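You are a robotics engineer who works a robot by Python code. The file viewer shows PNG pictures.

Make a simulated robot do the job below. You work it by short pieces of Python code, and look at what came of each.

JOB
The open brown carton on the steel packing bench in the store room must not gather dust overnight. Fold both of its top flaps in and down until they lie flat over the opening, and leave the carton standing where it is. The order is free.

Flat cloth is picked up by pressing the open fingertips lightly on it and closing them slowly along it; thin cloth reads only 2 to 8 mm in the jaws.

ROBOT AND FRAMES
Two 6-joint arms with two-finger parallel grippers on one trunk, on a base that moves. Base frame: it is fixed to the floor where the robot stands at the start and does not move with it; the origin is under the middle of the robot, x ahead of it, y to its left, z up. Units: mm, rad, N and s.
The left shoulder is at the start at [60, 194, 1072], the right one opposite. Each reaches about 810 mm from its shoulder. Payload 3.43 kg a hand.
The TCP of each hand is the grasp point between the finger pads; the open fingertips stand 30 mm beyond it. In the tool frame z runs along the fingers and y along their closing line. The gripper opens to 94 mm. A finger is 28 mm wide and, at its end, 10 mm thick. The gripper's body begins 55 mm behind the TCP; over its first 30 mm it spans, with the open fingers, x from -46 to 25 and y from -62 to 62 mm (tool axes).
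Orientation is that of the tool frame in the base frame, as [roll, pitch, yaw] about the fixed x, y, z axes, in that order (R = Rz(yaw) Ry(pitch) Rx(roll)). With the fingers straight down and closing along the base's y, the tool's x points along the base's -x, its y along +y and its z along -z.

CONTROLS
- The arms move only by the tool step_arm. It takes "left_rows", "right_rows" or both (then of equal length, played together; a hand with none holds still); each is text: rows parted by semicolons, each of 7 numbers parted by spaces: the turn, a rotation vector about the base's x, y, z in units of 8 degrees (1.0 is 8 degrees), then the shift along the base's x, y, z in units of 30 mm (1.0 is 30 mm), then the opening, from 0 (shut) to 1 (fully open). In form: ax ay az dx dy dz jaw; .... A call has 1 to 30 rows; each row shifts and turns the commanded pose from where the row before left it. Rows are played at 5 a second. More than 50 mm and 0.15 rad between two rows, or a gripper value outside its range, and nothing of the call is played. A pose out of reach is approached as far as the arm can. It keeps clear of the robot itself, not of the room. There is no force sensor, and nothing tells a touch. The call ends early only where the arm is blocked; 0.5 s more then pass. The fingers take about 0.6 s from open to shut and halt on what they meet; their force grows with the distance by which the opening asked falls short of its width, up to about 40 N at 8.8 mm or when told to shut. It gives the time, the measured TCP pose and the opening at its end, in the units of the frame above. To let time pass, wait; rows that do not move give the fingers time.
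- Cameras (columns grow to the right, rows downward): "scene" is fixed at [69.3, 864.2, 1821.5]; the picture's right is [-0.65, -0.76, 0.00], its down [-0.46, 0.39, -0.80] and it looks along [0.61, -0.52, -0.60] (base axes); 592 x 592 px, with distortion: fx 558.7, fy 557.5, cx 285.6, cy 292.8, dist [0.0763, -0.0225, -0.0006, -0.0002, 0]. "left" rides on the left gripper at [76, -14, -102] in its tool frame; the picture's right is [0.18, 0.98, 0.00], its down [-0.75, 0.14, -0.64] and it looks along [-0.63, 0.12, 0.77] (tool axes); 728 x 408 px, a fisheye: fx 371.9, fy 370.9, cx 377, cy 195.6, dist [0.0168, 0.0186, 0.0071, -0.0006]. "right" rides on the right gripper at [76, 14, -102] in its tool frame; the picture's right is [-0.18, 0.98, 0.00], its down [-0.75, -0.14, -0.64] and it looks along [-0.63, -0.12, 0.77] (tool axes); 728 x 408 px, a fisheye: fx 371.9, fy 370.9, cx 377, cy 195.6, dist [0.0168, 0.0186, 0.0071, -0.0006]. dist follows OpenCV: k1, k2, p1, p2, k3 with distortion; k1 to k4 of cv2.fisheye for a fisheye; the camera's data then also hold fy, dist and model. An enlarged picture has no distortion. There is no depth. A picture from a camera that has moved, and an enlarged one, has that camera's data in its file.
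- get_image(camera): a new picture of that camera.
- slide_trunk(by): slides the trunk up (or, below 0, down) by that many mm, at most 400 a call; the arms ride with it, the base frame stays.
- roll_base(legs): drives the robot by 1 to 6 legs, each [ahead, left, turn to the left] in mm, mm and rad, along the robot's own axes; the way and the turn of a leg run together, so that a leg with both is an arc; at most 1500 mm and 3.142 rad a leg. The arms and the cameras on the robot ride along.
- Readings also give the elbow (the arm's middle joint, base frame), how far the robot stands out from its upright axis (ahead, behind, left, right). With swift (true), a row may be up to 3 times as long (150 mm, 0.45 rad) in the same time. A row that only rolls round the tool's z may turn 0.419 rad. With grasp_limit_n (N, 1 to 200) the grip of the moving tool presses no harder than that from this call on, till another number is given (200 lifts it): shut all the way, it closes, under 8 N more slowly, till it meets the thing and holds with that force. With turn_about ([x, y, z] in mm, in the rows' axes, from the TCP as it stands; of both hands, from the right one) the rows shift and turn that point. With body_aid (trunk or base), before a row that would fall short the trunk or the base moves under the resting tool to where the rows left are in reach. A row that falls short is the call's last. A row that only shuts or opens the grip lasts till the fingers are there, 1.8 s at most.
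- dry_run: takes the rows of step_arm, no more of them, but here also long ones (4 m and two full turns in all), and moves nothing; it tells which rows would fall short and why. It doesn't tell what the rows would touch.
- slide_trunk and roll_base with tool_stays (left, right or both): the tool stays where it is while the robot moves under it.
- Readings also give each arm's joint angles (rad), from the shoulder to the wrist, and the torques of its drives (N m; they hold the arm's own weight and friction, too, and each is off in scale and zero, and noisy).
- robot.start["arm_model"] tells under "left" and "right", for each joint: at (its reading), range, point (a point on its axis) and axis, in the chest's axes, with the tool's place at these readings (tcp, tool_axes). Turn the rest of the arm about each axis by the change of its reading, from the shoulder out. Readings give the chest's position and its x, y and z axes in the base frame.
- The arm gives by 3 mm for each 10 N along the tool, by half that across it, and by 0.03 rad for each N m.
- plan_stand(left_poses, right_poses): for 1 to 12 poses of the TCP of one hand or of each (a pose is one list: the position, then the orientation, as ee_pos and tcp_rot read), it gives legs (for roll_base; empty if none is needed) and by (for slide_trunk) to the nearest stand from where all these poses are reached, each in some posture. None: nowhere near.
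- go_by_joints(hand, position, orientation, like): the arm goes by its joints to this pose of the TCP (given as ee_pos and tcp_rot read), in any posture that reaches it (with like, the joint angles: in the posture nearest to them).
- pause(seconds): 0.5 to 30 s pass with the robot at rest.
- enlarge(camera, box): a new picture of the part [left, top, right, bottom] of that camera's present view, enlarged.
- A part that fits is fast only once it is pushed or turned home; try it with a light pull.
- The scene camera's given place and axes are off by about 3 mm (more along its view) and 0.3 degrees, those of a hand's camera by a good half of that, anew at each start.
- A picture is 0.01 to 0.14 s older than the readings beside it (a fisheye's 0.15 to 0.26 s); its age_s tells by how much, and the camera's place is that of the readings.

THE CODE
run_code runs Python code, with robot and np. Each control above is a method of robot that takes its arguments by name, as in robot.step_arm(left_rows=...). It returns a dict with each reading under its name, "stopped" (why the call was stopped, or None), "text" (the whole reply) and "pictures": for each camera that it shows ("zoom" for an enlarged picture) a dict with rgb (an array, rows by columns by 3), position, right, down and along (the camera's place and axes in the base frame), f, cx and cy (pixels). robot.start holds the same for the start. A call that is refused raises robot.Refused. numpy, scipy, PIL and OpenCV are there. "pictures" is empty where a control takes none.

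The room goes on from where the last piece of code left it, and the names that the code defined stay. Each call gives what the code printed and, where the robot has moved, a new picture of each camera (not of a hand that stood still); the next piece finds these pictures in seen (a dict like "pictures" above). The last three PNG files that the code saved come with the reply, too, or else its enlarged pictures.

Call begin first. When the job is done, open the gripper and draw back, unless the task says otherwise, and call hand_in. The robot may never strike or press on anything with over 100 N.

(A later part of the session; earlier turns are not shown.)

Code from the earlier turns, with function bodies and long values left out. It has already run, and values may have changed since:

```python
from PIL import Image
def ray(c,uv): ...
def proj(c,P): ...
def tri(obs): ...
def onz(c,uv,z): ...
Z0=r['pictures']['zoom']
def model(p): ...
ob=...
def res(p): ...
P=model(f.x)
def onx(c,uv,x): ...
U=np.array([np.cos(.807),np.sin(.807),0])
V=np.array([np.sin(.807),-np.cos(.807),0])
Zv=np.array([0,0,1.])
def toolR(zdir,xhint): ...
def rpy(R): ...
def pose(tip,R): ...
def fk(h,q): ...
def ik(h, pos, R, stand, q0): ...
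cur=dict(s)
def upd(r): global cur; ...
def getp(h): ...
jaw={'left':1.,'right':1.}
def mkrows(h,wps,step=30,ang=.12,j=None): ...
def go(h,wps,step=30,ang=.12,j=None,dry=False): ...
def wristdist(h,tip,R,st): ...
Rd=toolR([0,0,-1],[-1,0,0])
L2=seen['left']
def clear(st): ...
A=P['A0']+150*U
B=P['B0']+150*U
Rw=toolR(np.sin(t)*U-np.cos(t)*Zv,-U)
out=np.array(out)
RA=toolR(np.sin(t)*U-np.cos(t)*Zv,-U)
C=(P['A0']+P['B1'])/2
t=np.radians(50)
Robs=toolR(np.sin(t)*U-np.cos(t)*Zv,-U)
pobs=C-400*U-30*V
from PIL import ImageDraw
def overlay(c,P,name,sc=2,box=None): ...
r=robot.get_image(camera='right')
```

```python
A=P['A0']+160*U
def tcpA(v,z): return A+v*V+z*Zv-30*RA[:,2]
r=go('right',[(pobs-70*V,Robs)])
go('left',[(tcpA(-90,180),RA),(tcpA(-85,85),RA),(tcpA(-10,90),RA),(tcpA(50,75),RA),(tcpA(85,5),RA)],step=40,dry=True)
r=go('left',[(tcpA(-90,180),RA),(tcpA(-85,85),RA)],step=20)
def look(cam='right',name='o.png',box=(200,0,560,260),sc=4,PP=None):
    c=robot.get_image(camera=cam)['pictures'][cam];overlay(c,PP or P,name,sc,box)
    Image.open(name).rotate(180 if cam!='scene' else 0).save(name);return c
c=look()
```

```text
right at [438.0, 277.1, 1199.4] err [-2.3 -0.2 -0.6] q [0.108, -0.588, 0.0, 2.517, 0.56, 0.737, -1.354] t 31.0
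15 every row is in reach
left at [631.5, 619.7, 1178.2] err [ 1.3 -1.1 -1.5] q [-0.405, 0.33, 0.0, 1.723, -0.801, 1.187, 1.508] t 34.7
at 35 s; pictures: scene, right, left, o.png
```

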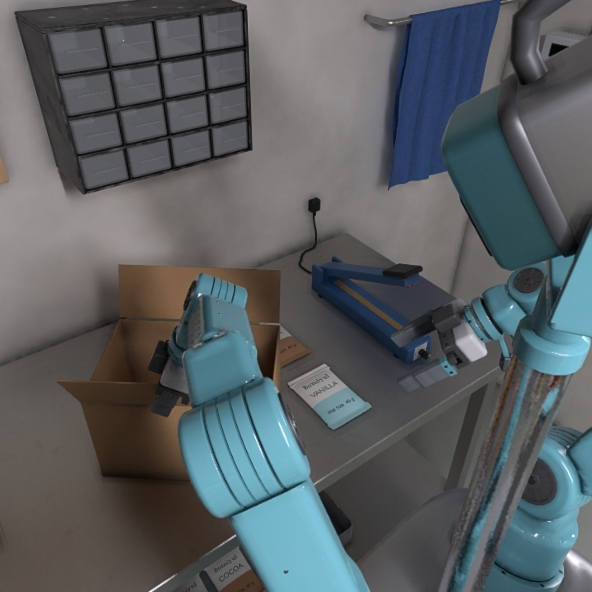

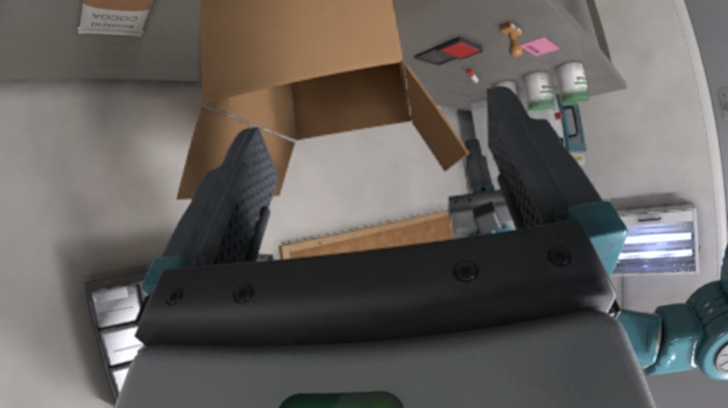

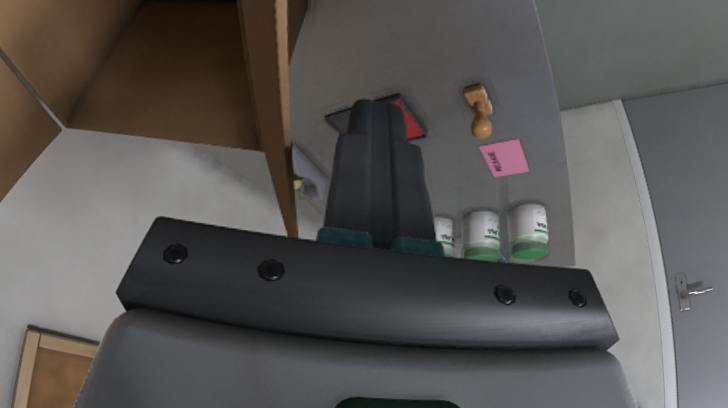

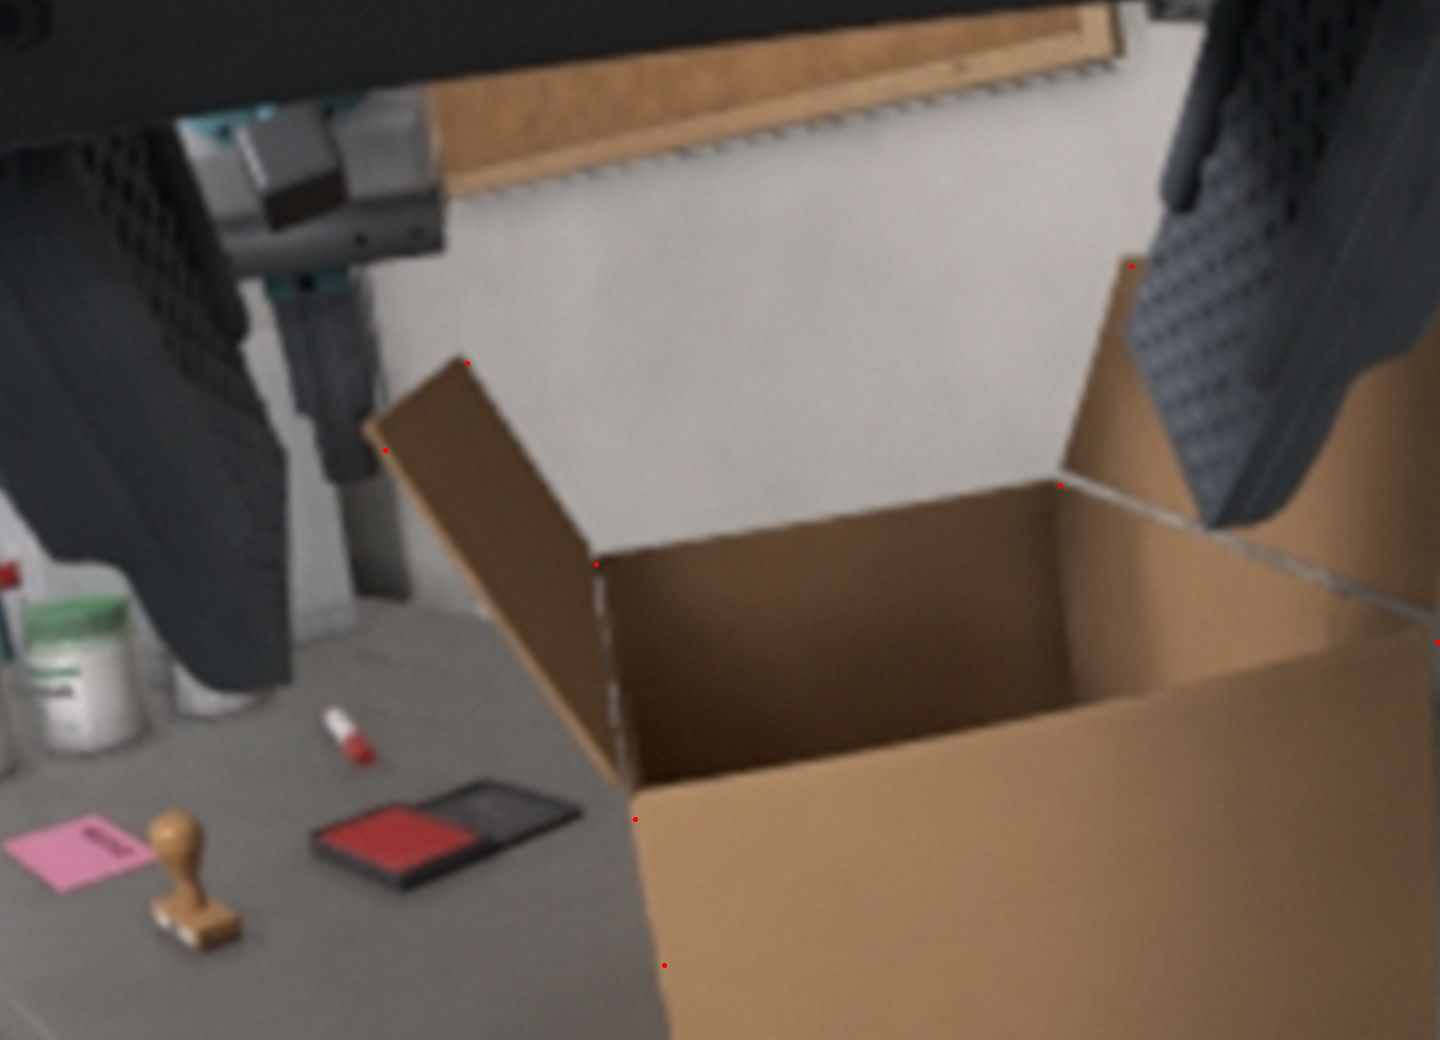

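```python
c1=c
def un(X,Y,box=(200,0,560,260),sc=4):return (box[2]-X/sc-.5,box[3]-Y/sc-.5)
o1={'A0':un(634,795),'A1':un(596,556),'B1':un(1058,478),'At0':un(366,427),'At1':un(460,356),'Bt1':un(1124,258),'Bt0':(177,198.5),'B0':(201,104)}
for k in o1: print(k,tri([(Z0,ob[k]),(c1,o1[k])]),P[k])
```

```text
A0 (array([ 589.25,  456.24, 1072.43]), [np.float64(2.262614058898363), np.float64(2.2626140588982597)]) [ 589.72  455.56 1067.49]
A1 (array([ 820.61,  697.37, 1070.9 ]), [np.float64(1.2523936893315062), np.float64(1.2523936893312904)]) [ 822.11  698.1  1067.49]
B1 (array([ 986.47,  538.87, 1070.85]), [np.float64(1.100666449489948), np.float64(1.1006664494899652)]) [ 988.6   538.57 1067.49]
At0 (array([ 553.01,  489.82, 1176.73]), [np.float64(0.7738533517418911), np.float64(0.77385335174207)]) [ 556.61  487.28 1170.96]
At1 (array([ 784.99,  729.92, 1174.77]), [np.float64(0.45033795115622277), np.float64(0.45033795115637637)]) [ 789.    729.82 1170.96]
Bt1 (array([1021.66,  503.96, 1174.71]), [np.float64(0.15327928978019), np.float64(0.15327928978018185)]) [1026.24  502.51 1170.15]
Bt0 (array([ 787.73,  265.34, 1176.13]), [np.float64(0.7792803059908912), np.float64(0.7792803059910623)]) [ 793.85  259.97 1170.15]
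B0 (array([ 754.2 ,  297.89, 1072.01]), [np.float64(2.6387308016923963), np.float64(2.6387308016922604)]) [ 756.21  296.03 1067.49]
at 35 s; pictures: none, as the robot has not moved
```

```python
def arcA(th,r=86):
    th=np.radians(th);return tcpA(r*np.cos(th)-10-2*np.sin(th),5+r*np.sin(th)+2*np.cos(th)+5)
r=go('left',[(tcpA(-60,90),RA),(arcA(100),RA),(arcA(90),RA),(arcA(80),RA)],step=6)
c=look()
```

```text
left at [695.0, 560.3, 1191.0] err [1.2 0.4 1.3] q [-0.466, 0.597, 0.0, 1.318, -0.757, 1.325, 1.447] t 38.6
at 39 s; pictures: scene, left, o.png
```

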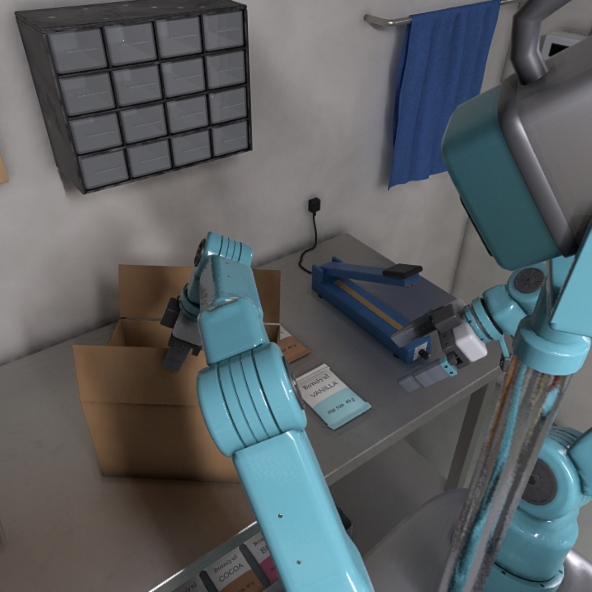

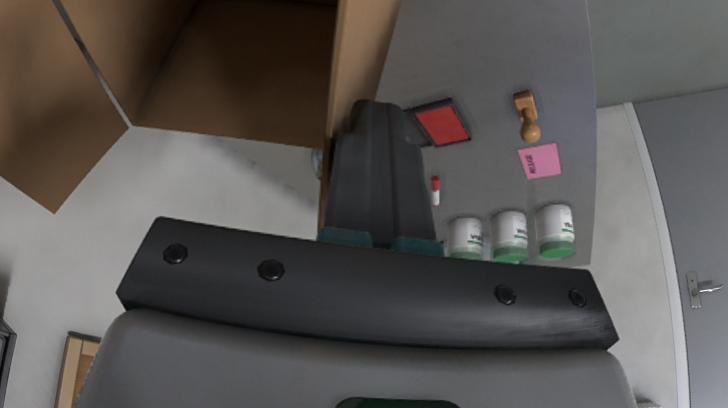

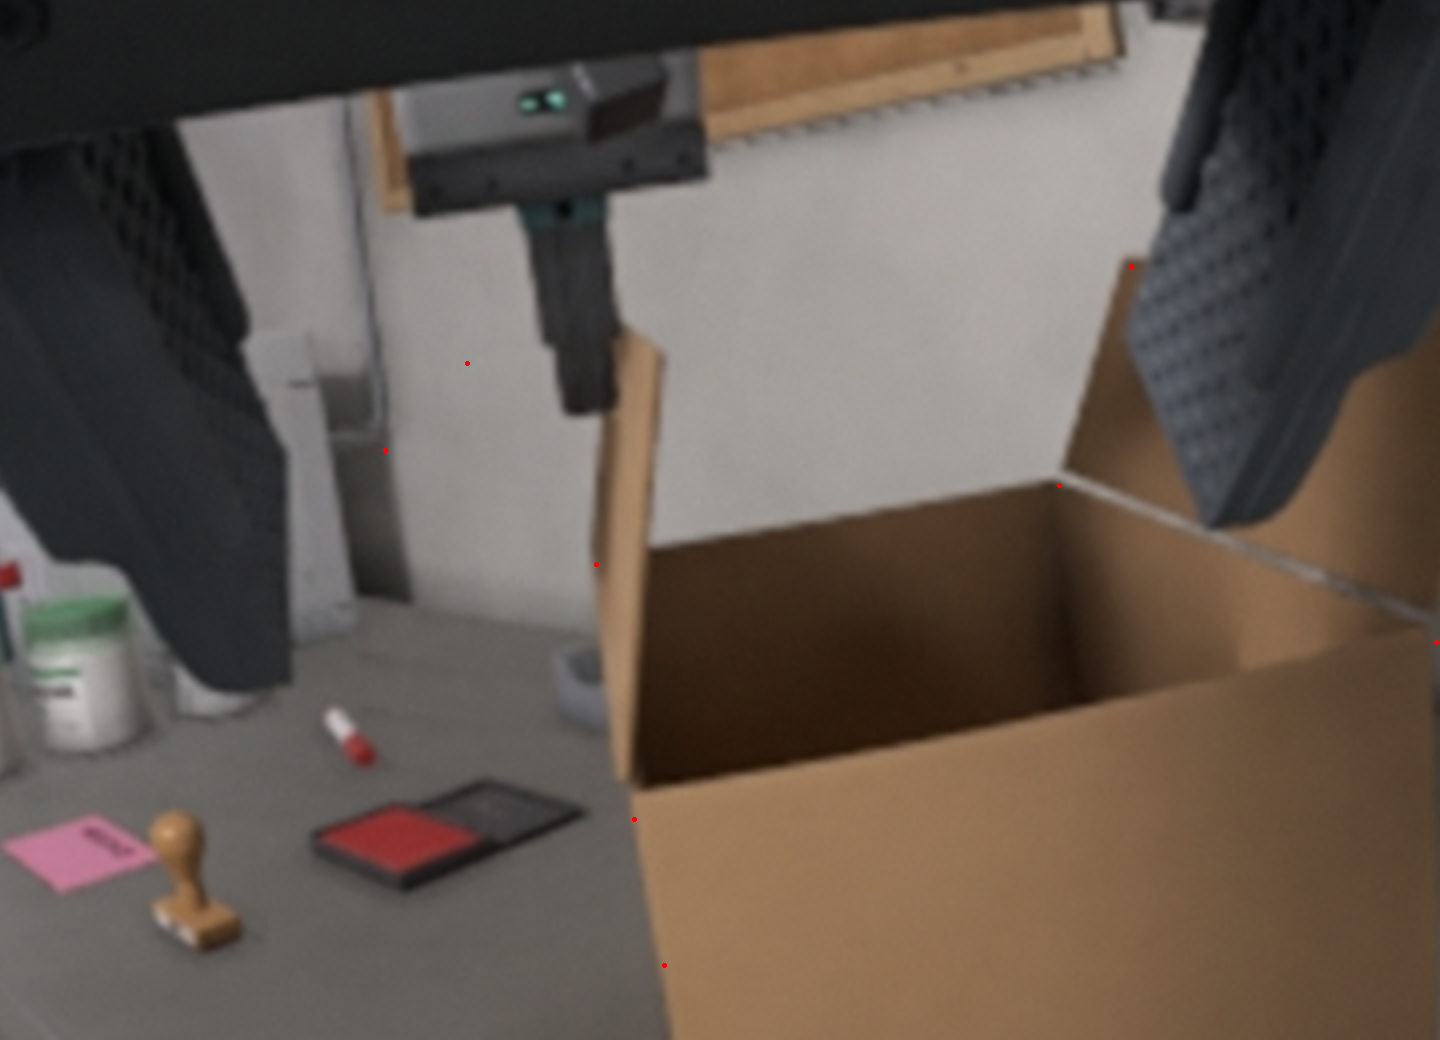

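```python
r=go('left',[(arcA(th),RA) for th in range(76,9,-4)]+[(arcA(10),RA)],step=8)
c=look()
```

```text
left at [742.8, 512.1, 1121.0] err [-2.5  1.6 -0.6] q [-0.459, 0.864, 0.0, 1.124, -0.773, 1.26, 1.499] t 42.6
at 43 s; pictures: scene, left, o.png
```

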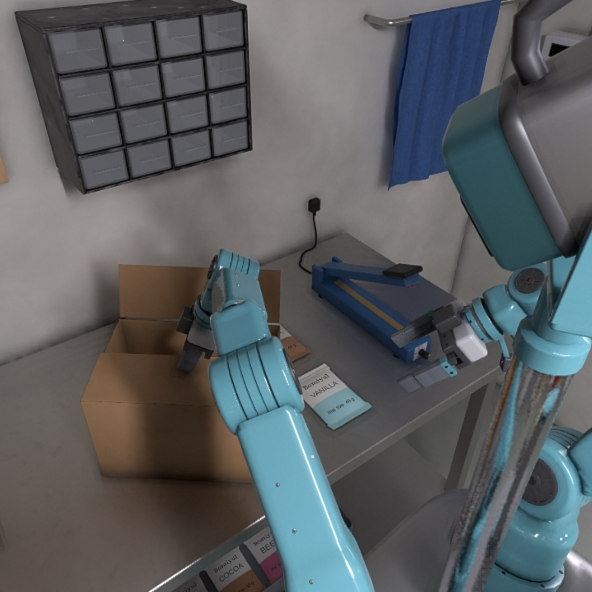

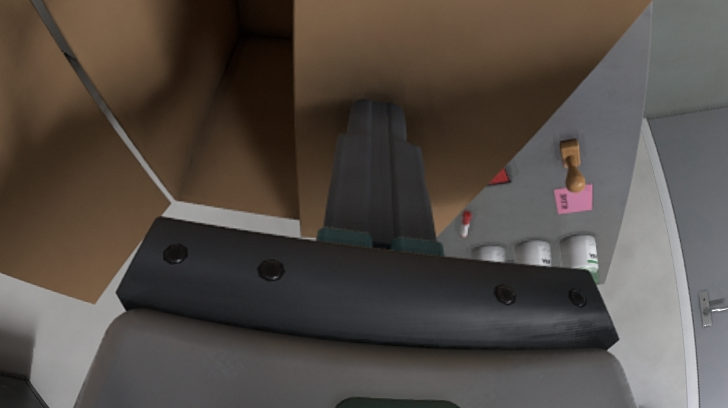

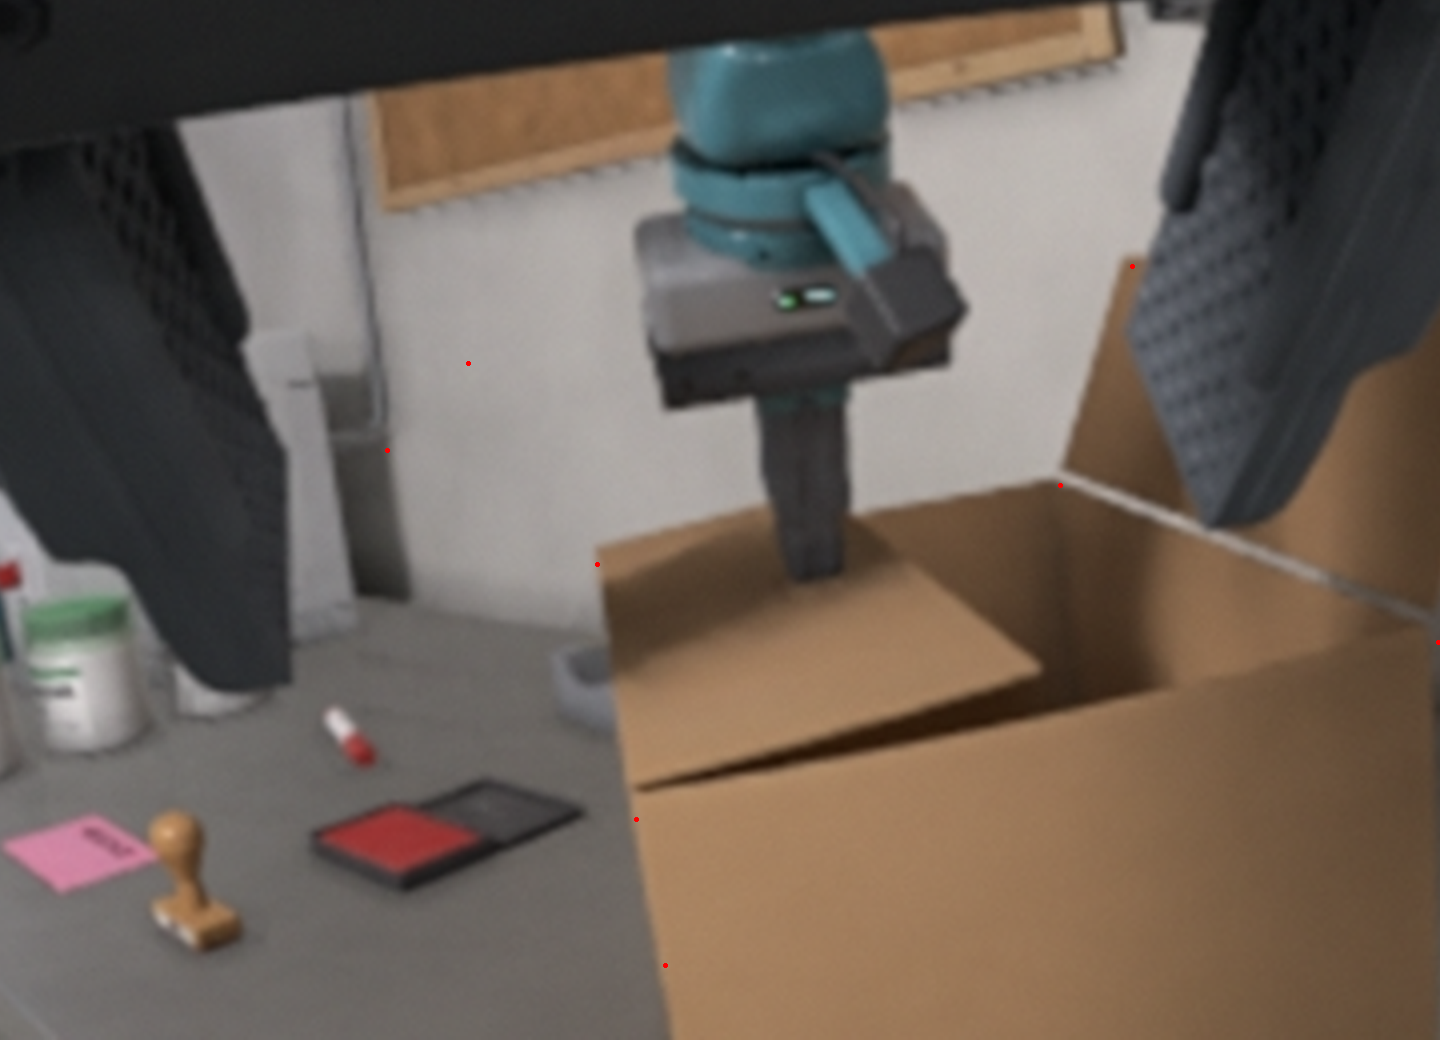

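```python
p,_=getp('left')
r=go('left',[(p+[0,0,-11]+1*V,RA)],step=3)
print(cur['left_joint torques'])
c=look()
```

```text
left at [743.6, 510.6, 1112.1] err [ 0.1 -0.8  2.1] q [-0.456, 0.881, 0.0, 1.117, -0.77, 1.255, 1.497] t 43.7
[-4.96, -13.43, -0.1, -3.78, -0.09, 0.01, 0.09]
at 44 s; pictures: scene, left, o.png
```

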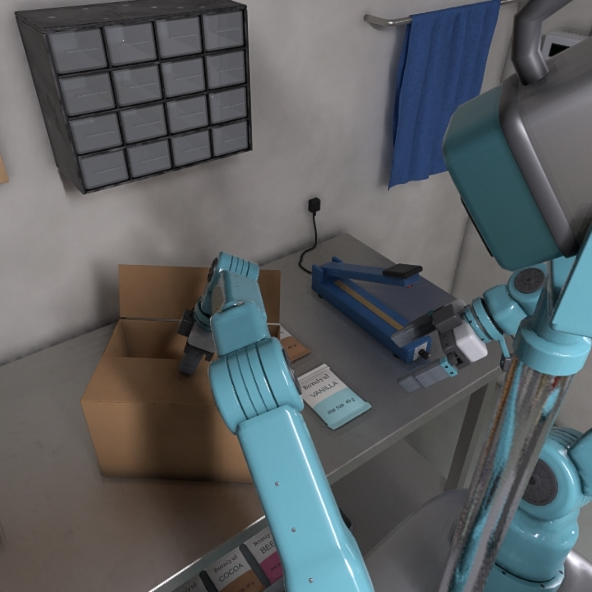

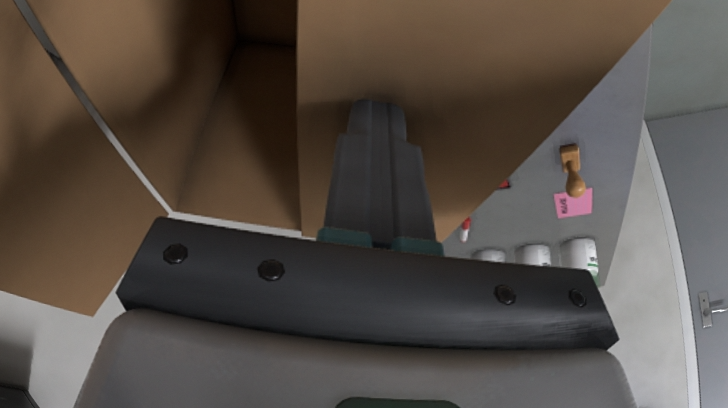

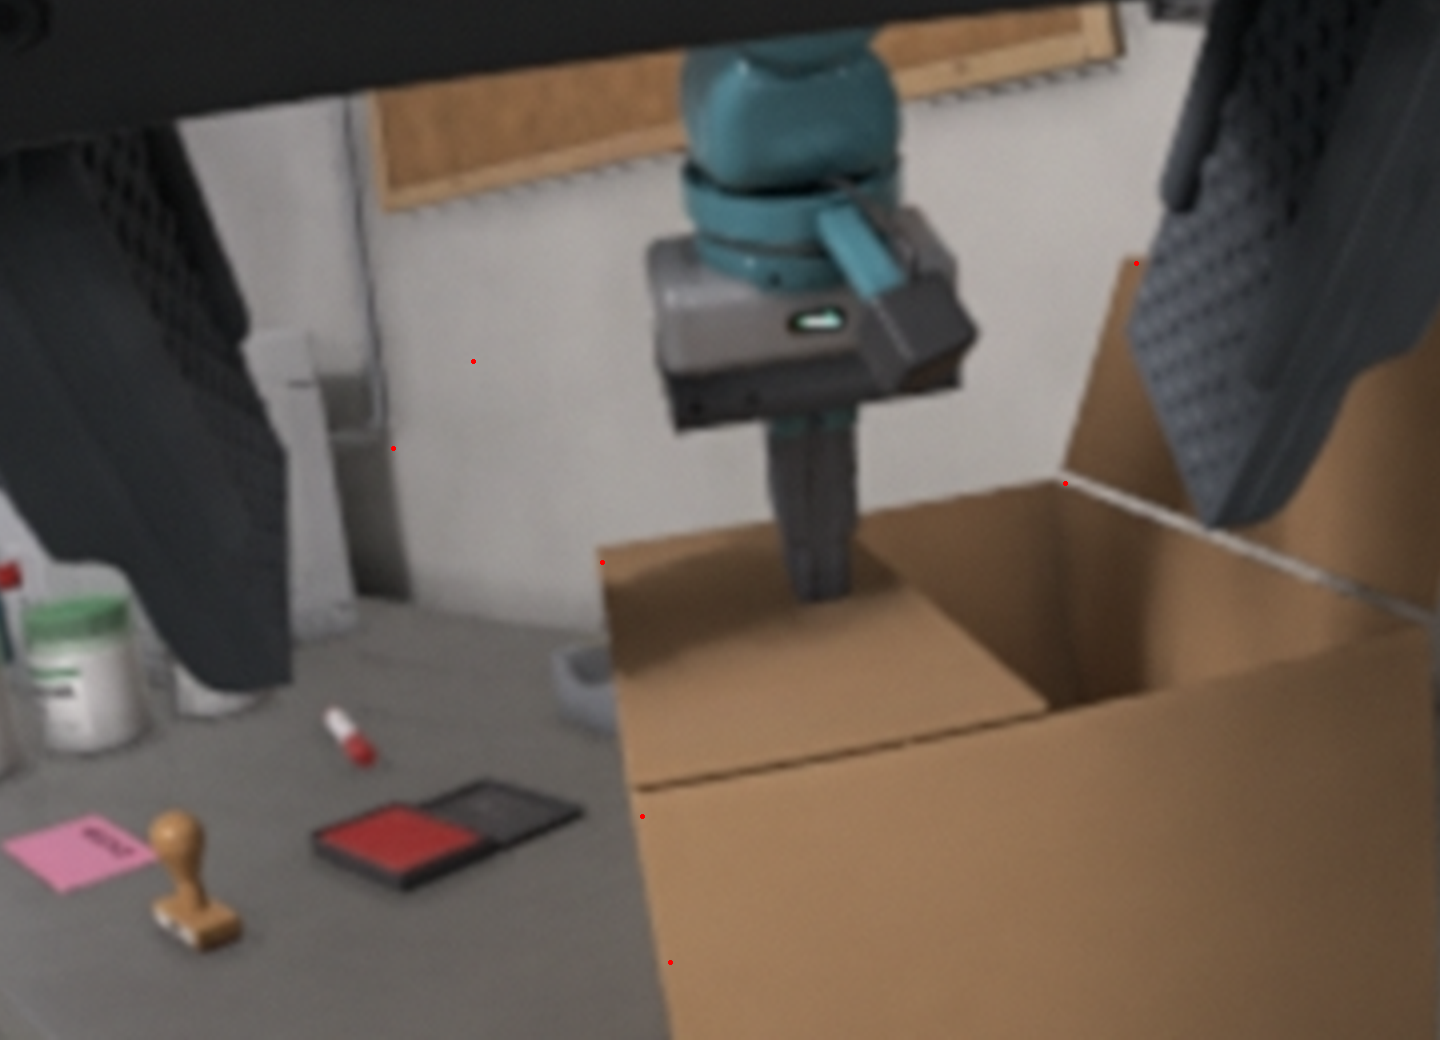

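```python
pA_flat,_=getp('left')
r=go('left',[(pA_flat+[0,0,20],RA)],step=5)
r=go('left',[(pA_flat+[0,0,70]-15*V,RA)],step=12)
upd(robot.pause(seconds=2))
c=look()
```

```text
left at [743.8, 512.2, 1131.1] err [ 0.2  1.6 -1. ] q [-0.468, 0.873, 0.0, 1.072, -0.763, 1.304, 1.47] t 44.9
left at [733.5, 520.1, 1180.5] err [ 0.7 -0.9 -1.6] q [-0.494, 0.806, 0.0, 1.023, -0.74, 1.405, 1.407] t 46.3
at 48 s; pictures: scene, left, o.png
```

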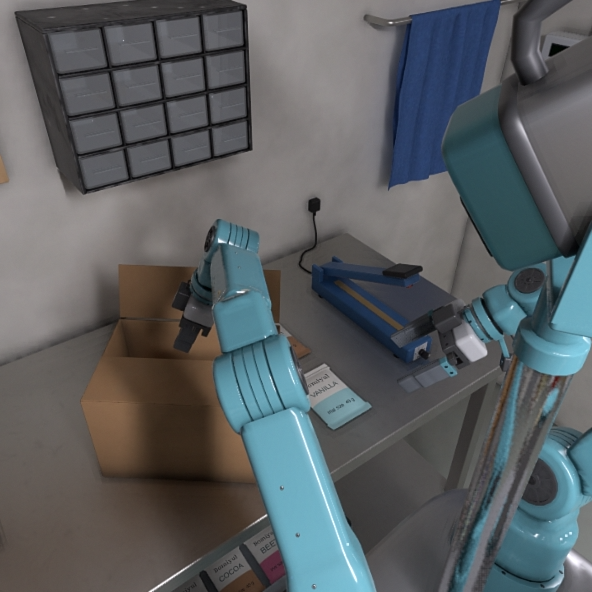

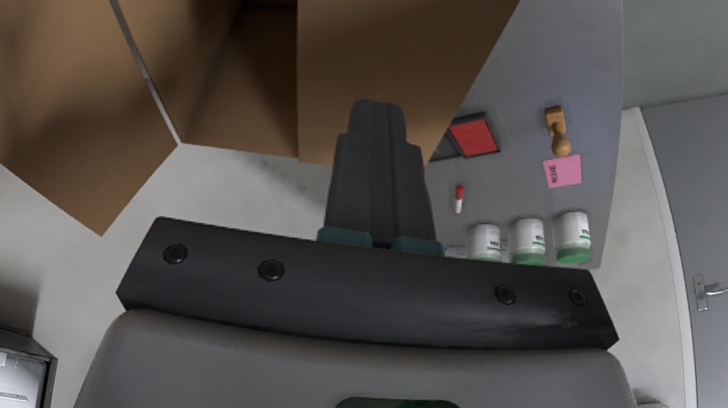

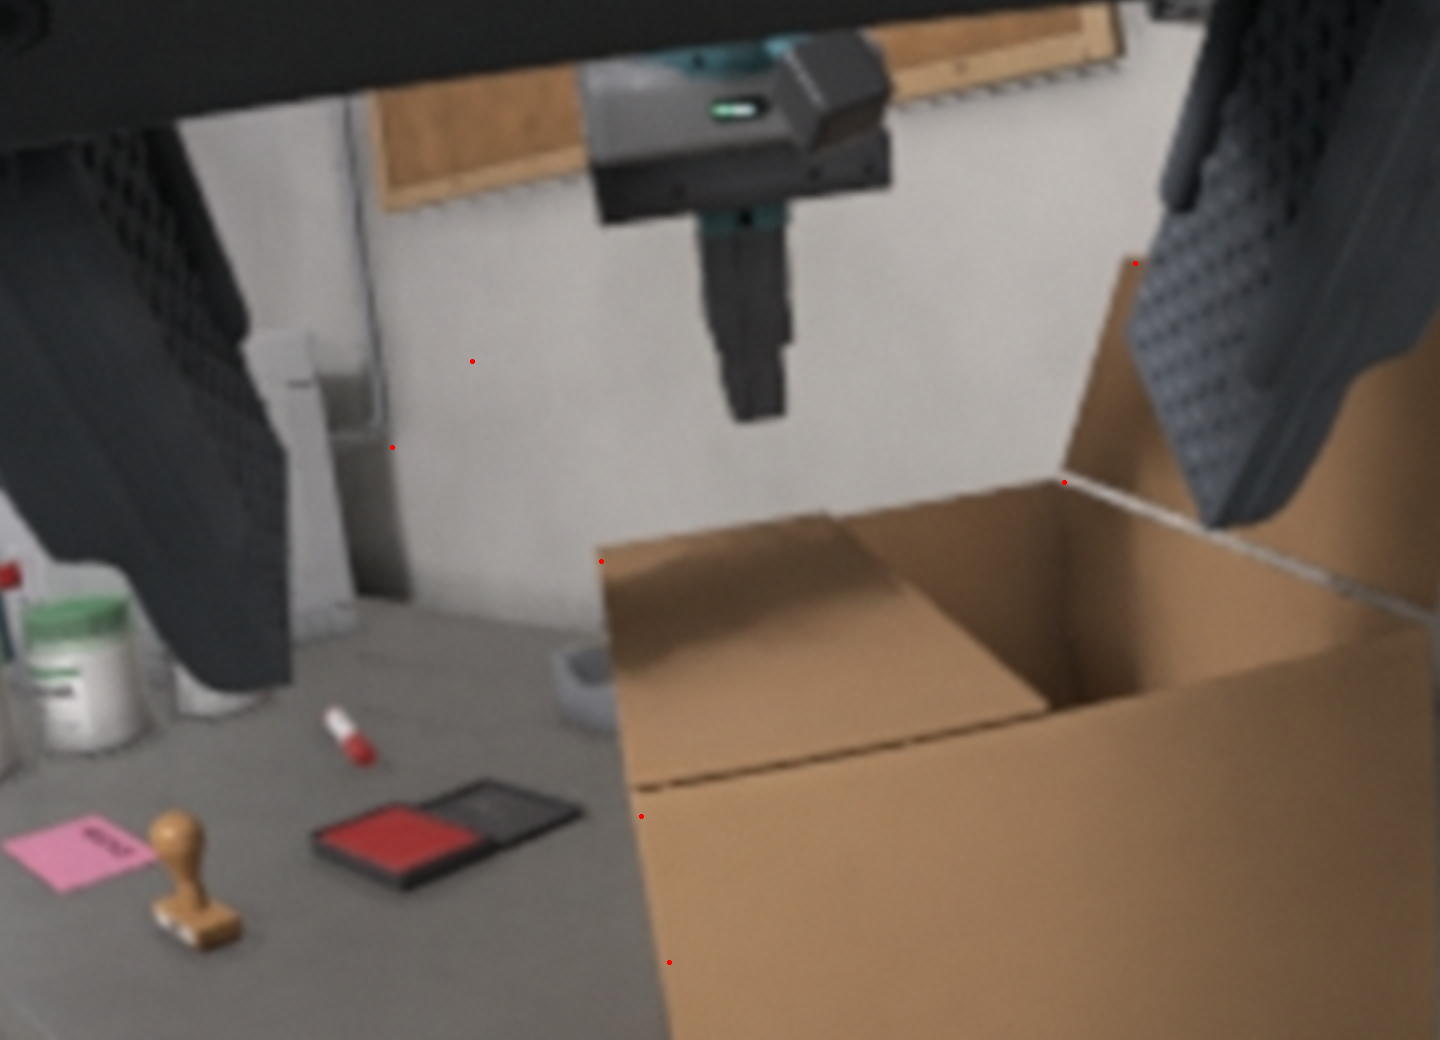

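```python
t=np.radians(25);Rx=toolR([np.sin(t),0,-np.cos(t)],[-1,0,0])
p,_=getp('left')
r=go('left',[(p+[-60,30,90],RA),((470,700,1320),Rx)])
r=go('right',[((440,260,1260),toolR(np.sin(.6)*U-np.cos(.6)*Zv,-U)),((460,220,1320),Rx)],j=0)
print(cur['stands out'],cur['robot x, y, heading'])
r=upd(robot.roll_base(legs=[[0,-55,0],[0,0,.9]]));print(r['text'])
```

```text
left at [471.5, 697.6, 1319.3] err [ 1.5 -2.4 -0.7] q [-0.384, -0.36, 0.0, 1.834, -0.476, 1.379, 0.337] t 51.4
right at [460.1, 218.9, 1319.3] err [ 0.1 -1.1 -0.7] q [-0.518, -0.367, 0.0, 1.876, -0.51, 1.41, 0.464] t 53.9
[355.0, 306.0, 399.0, 412.0] [139.2, 447.4, -0.003]
time: 61.0
left_ee_pos: [153.6, 807.3, 1319.4]
left_tcp_rot: [3.137, 0.432, -2.242]
left_finger_gap: 0.0
left_joint angles: [-0.387, -0.358, 0.0, 1.834, -0.478, 1.381, 0.342]
left_joint torques: [-0.8, -0.17, -0.02, -5.2, -0.09, -0.46, -0.01]
left_elbow: [-124.6, 587.2, 1413.5]
right_ee_pos: [517.9, 495.4, 1319.9]
right_tcp_rot: [-3.138, 0.437, -2.25]
right_finger_gap: 0.0
right_joint angles: [-0.518, -0.367, 0.0, 1.878, -0.51, 1.407, 0.464]
right_joint torques: [0.29, -1.49, -0.39, -5.2, -0.25, -0.69, -0.25]
right_elbow: [399.4, 168.0, 1409.2]
trunk travel left (down, up): [-560.0, 30.0]
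robot x, y, heading: [145.9, 388.9, 0.89]
stands out: [355.0, 315.0, 400.0, 412.0]
chest position: [142.3, 390.5, 1130.8]
chest axes: [[0.6294, 0.7771, -0.0002], [-0.7771, 0.6294, -0.0003], [-0.0001, 0.0004, 1.0]]
at 61 s; pictures: scene, right, left
```

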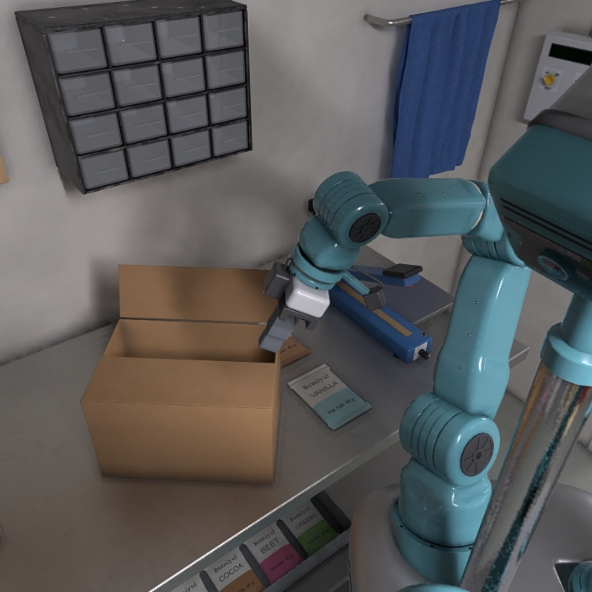

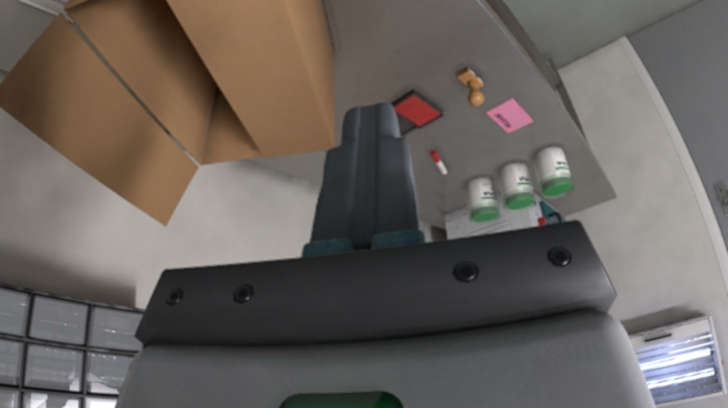

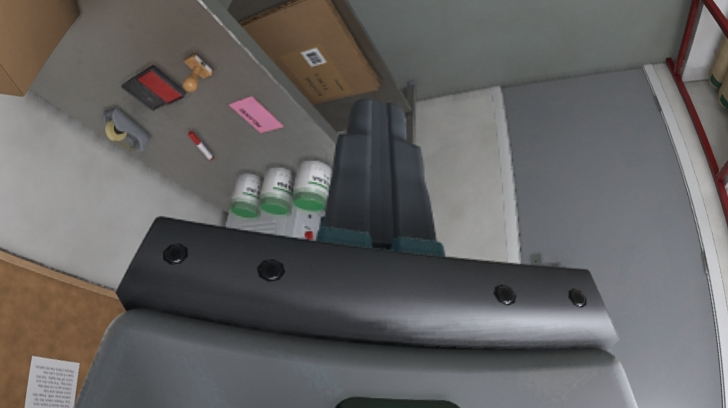

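```python
RB=RA
B=P['B0']+150*U-2*V
def tcpB(v,z,u=0): return B-v*V+z*Zv+u*U-30*RB[:,2]   # v>0 inward
def arcB(th,r=86):
    th=np.radians(th);return tcpB(r*np.cos(th)-10-2*np.sin(th),5+r*np.sin(th)+2*np.cos(th)+5)
path=[(tcpB(-90,200,-170),RB),(tcpB(-90,150,-40),RB),(tcpB(-88,88),RB)]
d=go('right',path+[(arcB(90),RB),(arcB(45),RB),(arcB(0),RB)],step=45,dry=True)
if 'every row is in reach' in d['text']:
    r=go('right',path[:2],step=25)
    r=go('right',path[2:],step=15)
```

```text
21 every row is in reach
right at [890.0, 305.4, 1243.7] err [ 2.9 -0.1 -1. ] q [0.871, 0.41, 0.0, 0.723, 0.106, 1.443, -0.853] t 65.8
right at [912.7, 334.9, 1181.4] err [-0.6 -0.8 -1.3] q [0.829, 0.469, 0.0, 0.855, 0.079, 1.246, -0.829] t 67.3
at 67 s; pictures: scene, right
```

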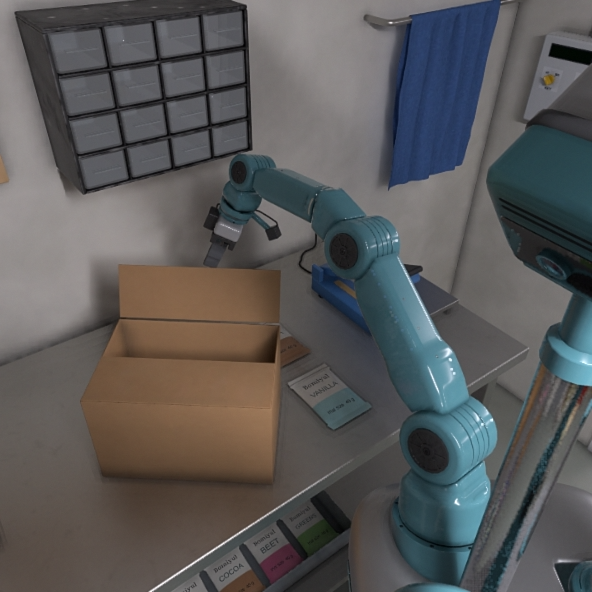

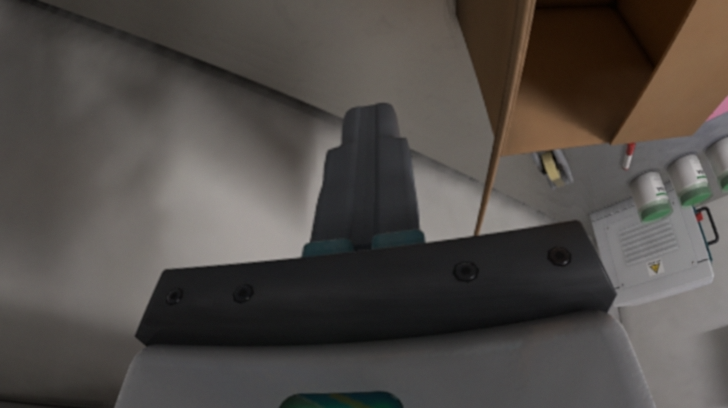

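```python
r=go('right',[(tcpB(-60,90),RB),(arcB(100),RB),(arcB(90),RB),(arcB(80),RB),(arcB(70),RB)],step=6)
```

```text
right at [837.0, 409.7, 1187.8] err [-0.1  1.   1.6] q [0.63, 0.197, 0.0, 1.377, -0.035, 0.993, -0.614] t 71.9
at 72 s; pictures: scene, right
```

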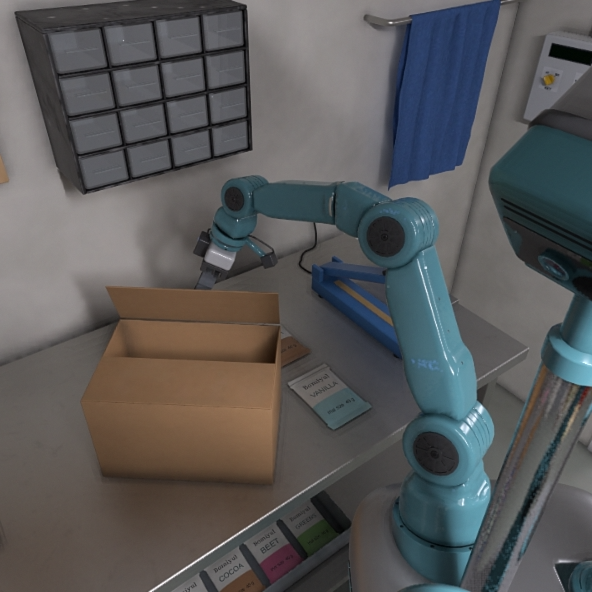

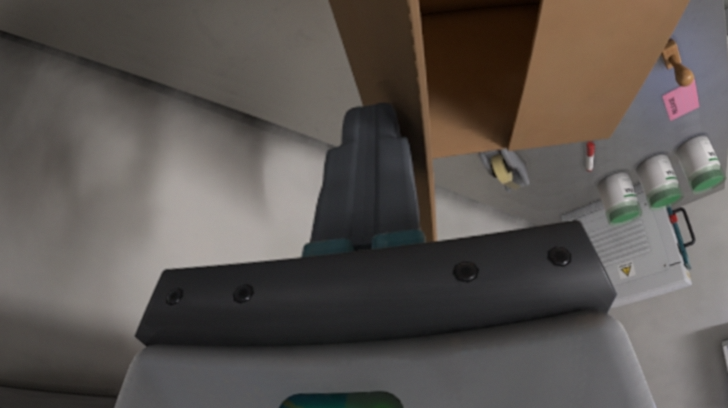

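```python
r=go('right',[(arcB(th),RB) for th in range(66,9,-4)],step=8)
z=robot.enlarge(camera='scene',box=[70,280,300,510])
```

```text
right at [795.5, 447.1, 1121.2] err [-0.6 -0.9 -0.4] q [0.559, 0.162, 0.0, 1.71, -0.105, 0.7, -0.492] t 75.3
at 75 s; pictures: scene, right, 057_zoom.png
```

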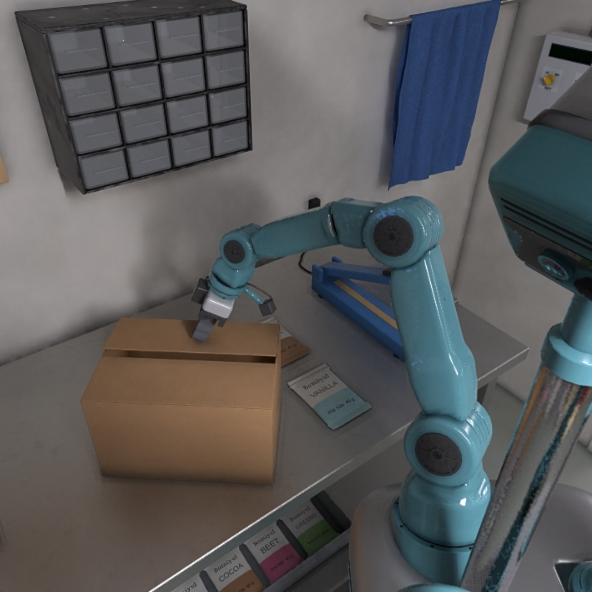

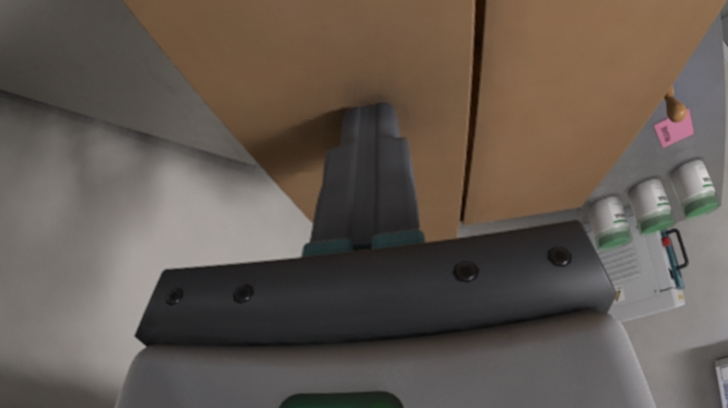

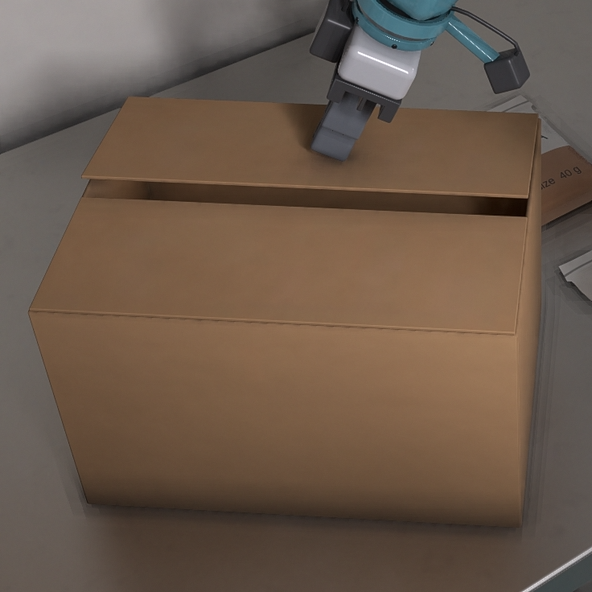

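```python
p,_=getp('right')
r=go('right',[(p+[0,0,-10]-1*V,RB)],step=3)
z=robot.enlarge(camera='scene',box=[70,280,300,510])
```

```text
right at [794.5, 448.4, 1111.2] err [-0.3  0.6  0. ] q [0.564, 0.173, 0.0, 1.733, -0.103, 0.667, -0.496] t 76.4
at 76 s; pictures: scene, right, 060_zoom.png
```

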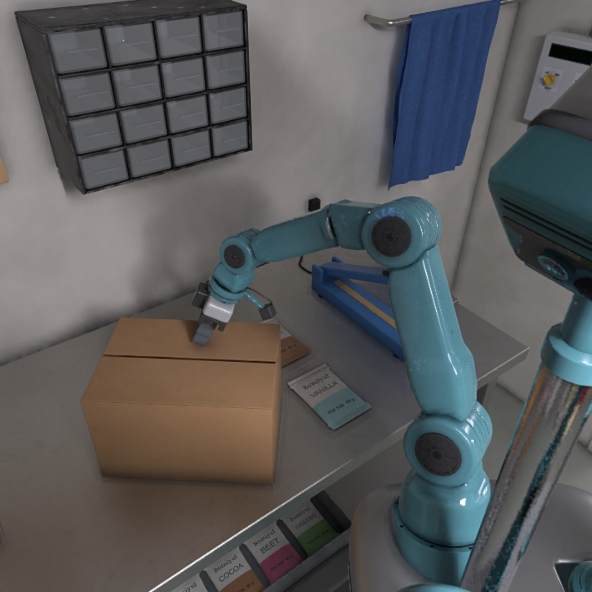

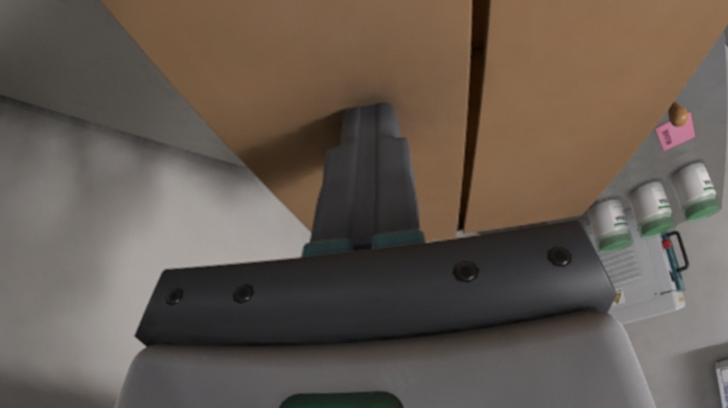

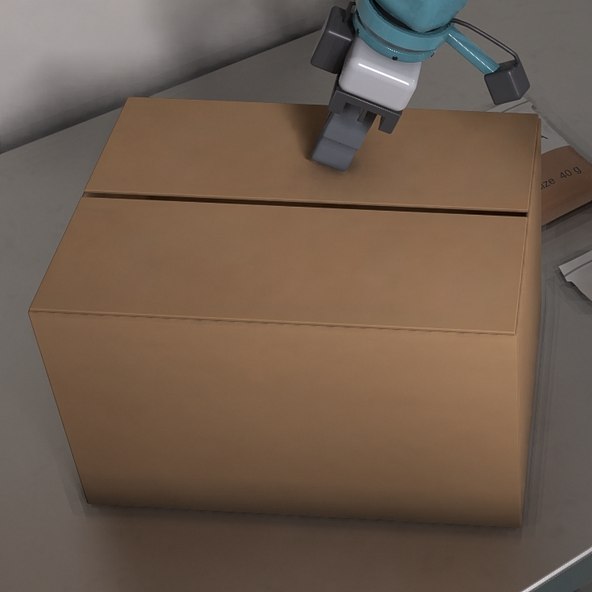

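```python
p,_=getp('right')
r=go('right',[(p+[0,0,25],RB)],step=6)
r=go('right',[(p+[0,0,130],RB),((560,330,1290),RB)],step=25)
t=np.radians(40);Ro=toolR(np.sin(t)*U-np.cos(t)*Zv,-U)
jaw['left']=1.
upd(robot.step_arm(left_rows='0 0 0 0 0 0 1',right_rows='0 0 0 0 0 0 1'));jaw['right']=1.
hd=cur['robot x, y, heading'][2]
r=upd(robot.roll_base(legs=[[-200*np.cos(hd),200*np.sin(hd),0]]));print(cur['robot x, y, heading'],cur['right_ee_pos'])
go('right',[((480,230,1130),Robs)],dry=True)
```

```text
right at [794.3, 449.0, 1135.3] err [-0.2  0.6 -0.9] q [0.543, 0.147, 0.0, 1.684, -0.112, 0.744, -0.476] t 77.7
right at [561.0, 327.9, 1291.1] err [ 1.  -2.1  1.1] q [0.457, -0.714, 0.0, 1.986, -0.129, 1.304, -0.457] t 81.3
[-57.5, 388.6, 0.89] [359.3, 332.8, 1291.8]
8 every row is in reach
at 86 s; pictures: scene, right, left
```

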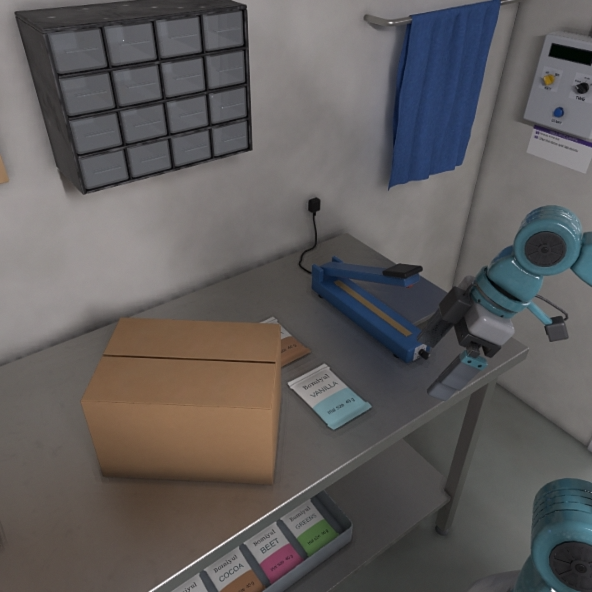

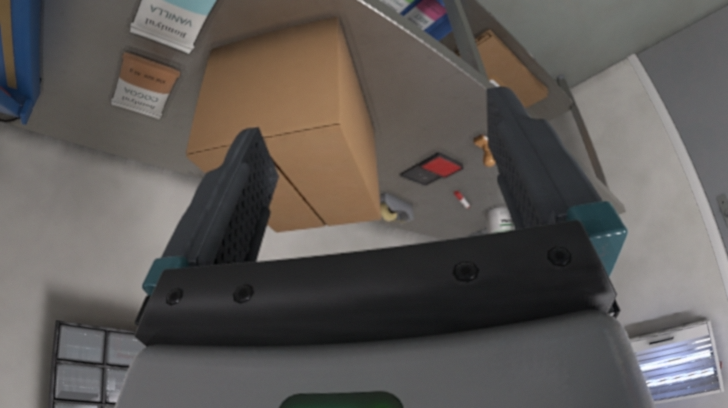

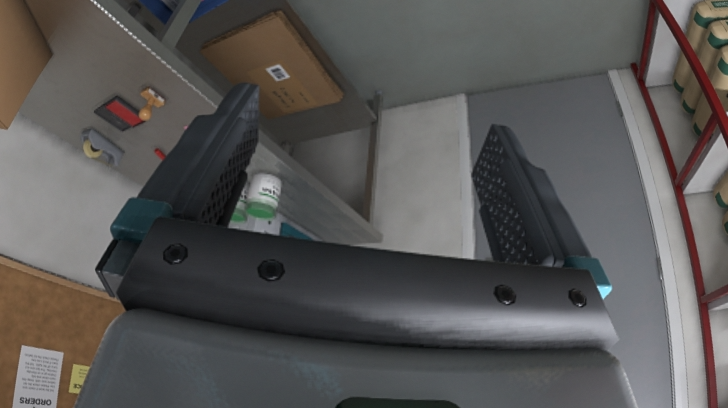

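```python
r=go('right',[((470,190,1130),Robs)],step=25)
upd(robot.pause(seconds=10))
c=look(box=(200,0,560,260),name='end.png',PP={'A0':P['A0']+[0,0,4],'B0':P['B0']+[0,0,4]})
z=robot.enlarge(camera='scene',box=[40,240,320,520])['pictures']['zoom']
Image.fromarray(np.hstack([Z0['rgb'],z['rgb']])).save('cmp.png')
```

```text
right at [473.0, 187.5, 1128.6] err [ 3.  -2.5 -1.4] q [1.716, -0.096, 0.0, 2.091, 1.035, 1.176, -2.25] t 88.2
at 98 s; pictures: scene, right, left, end.png, cmp.png
```

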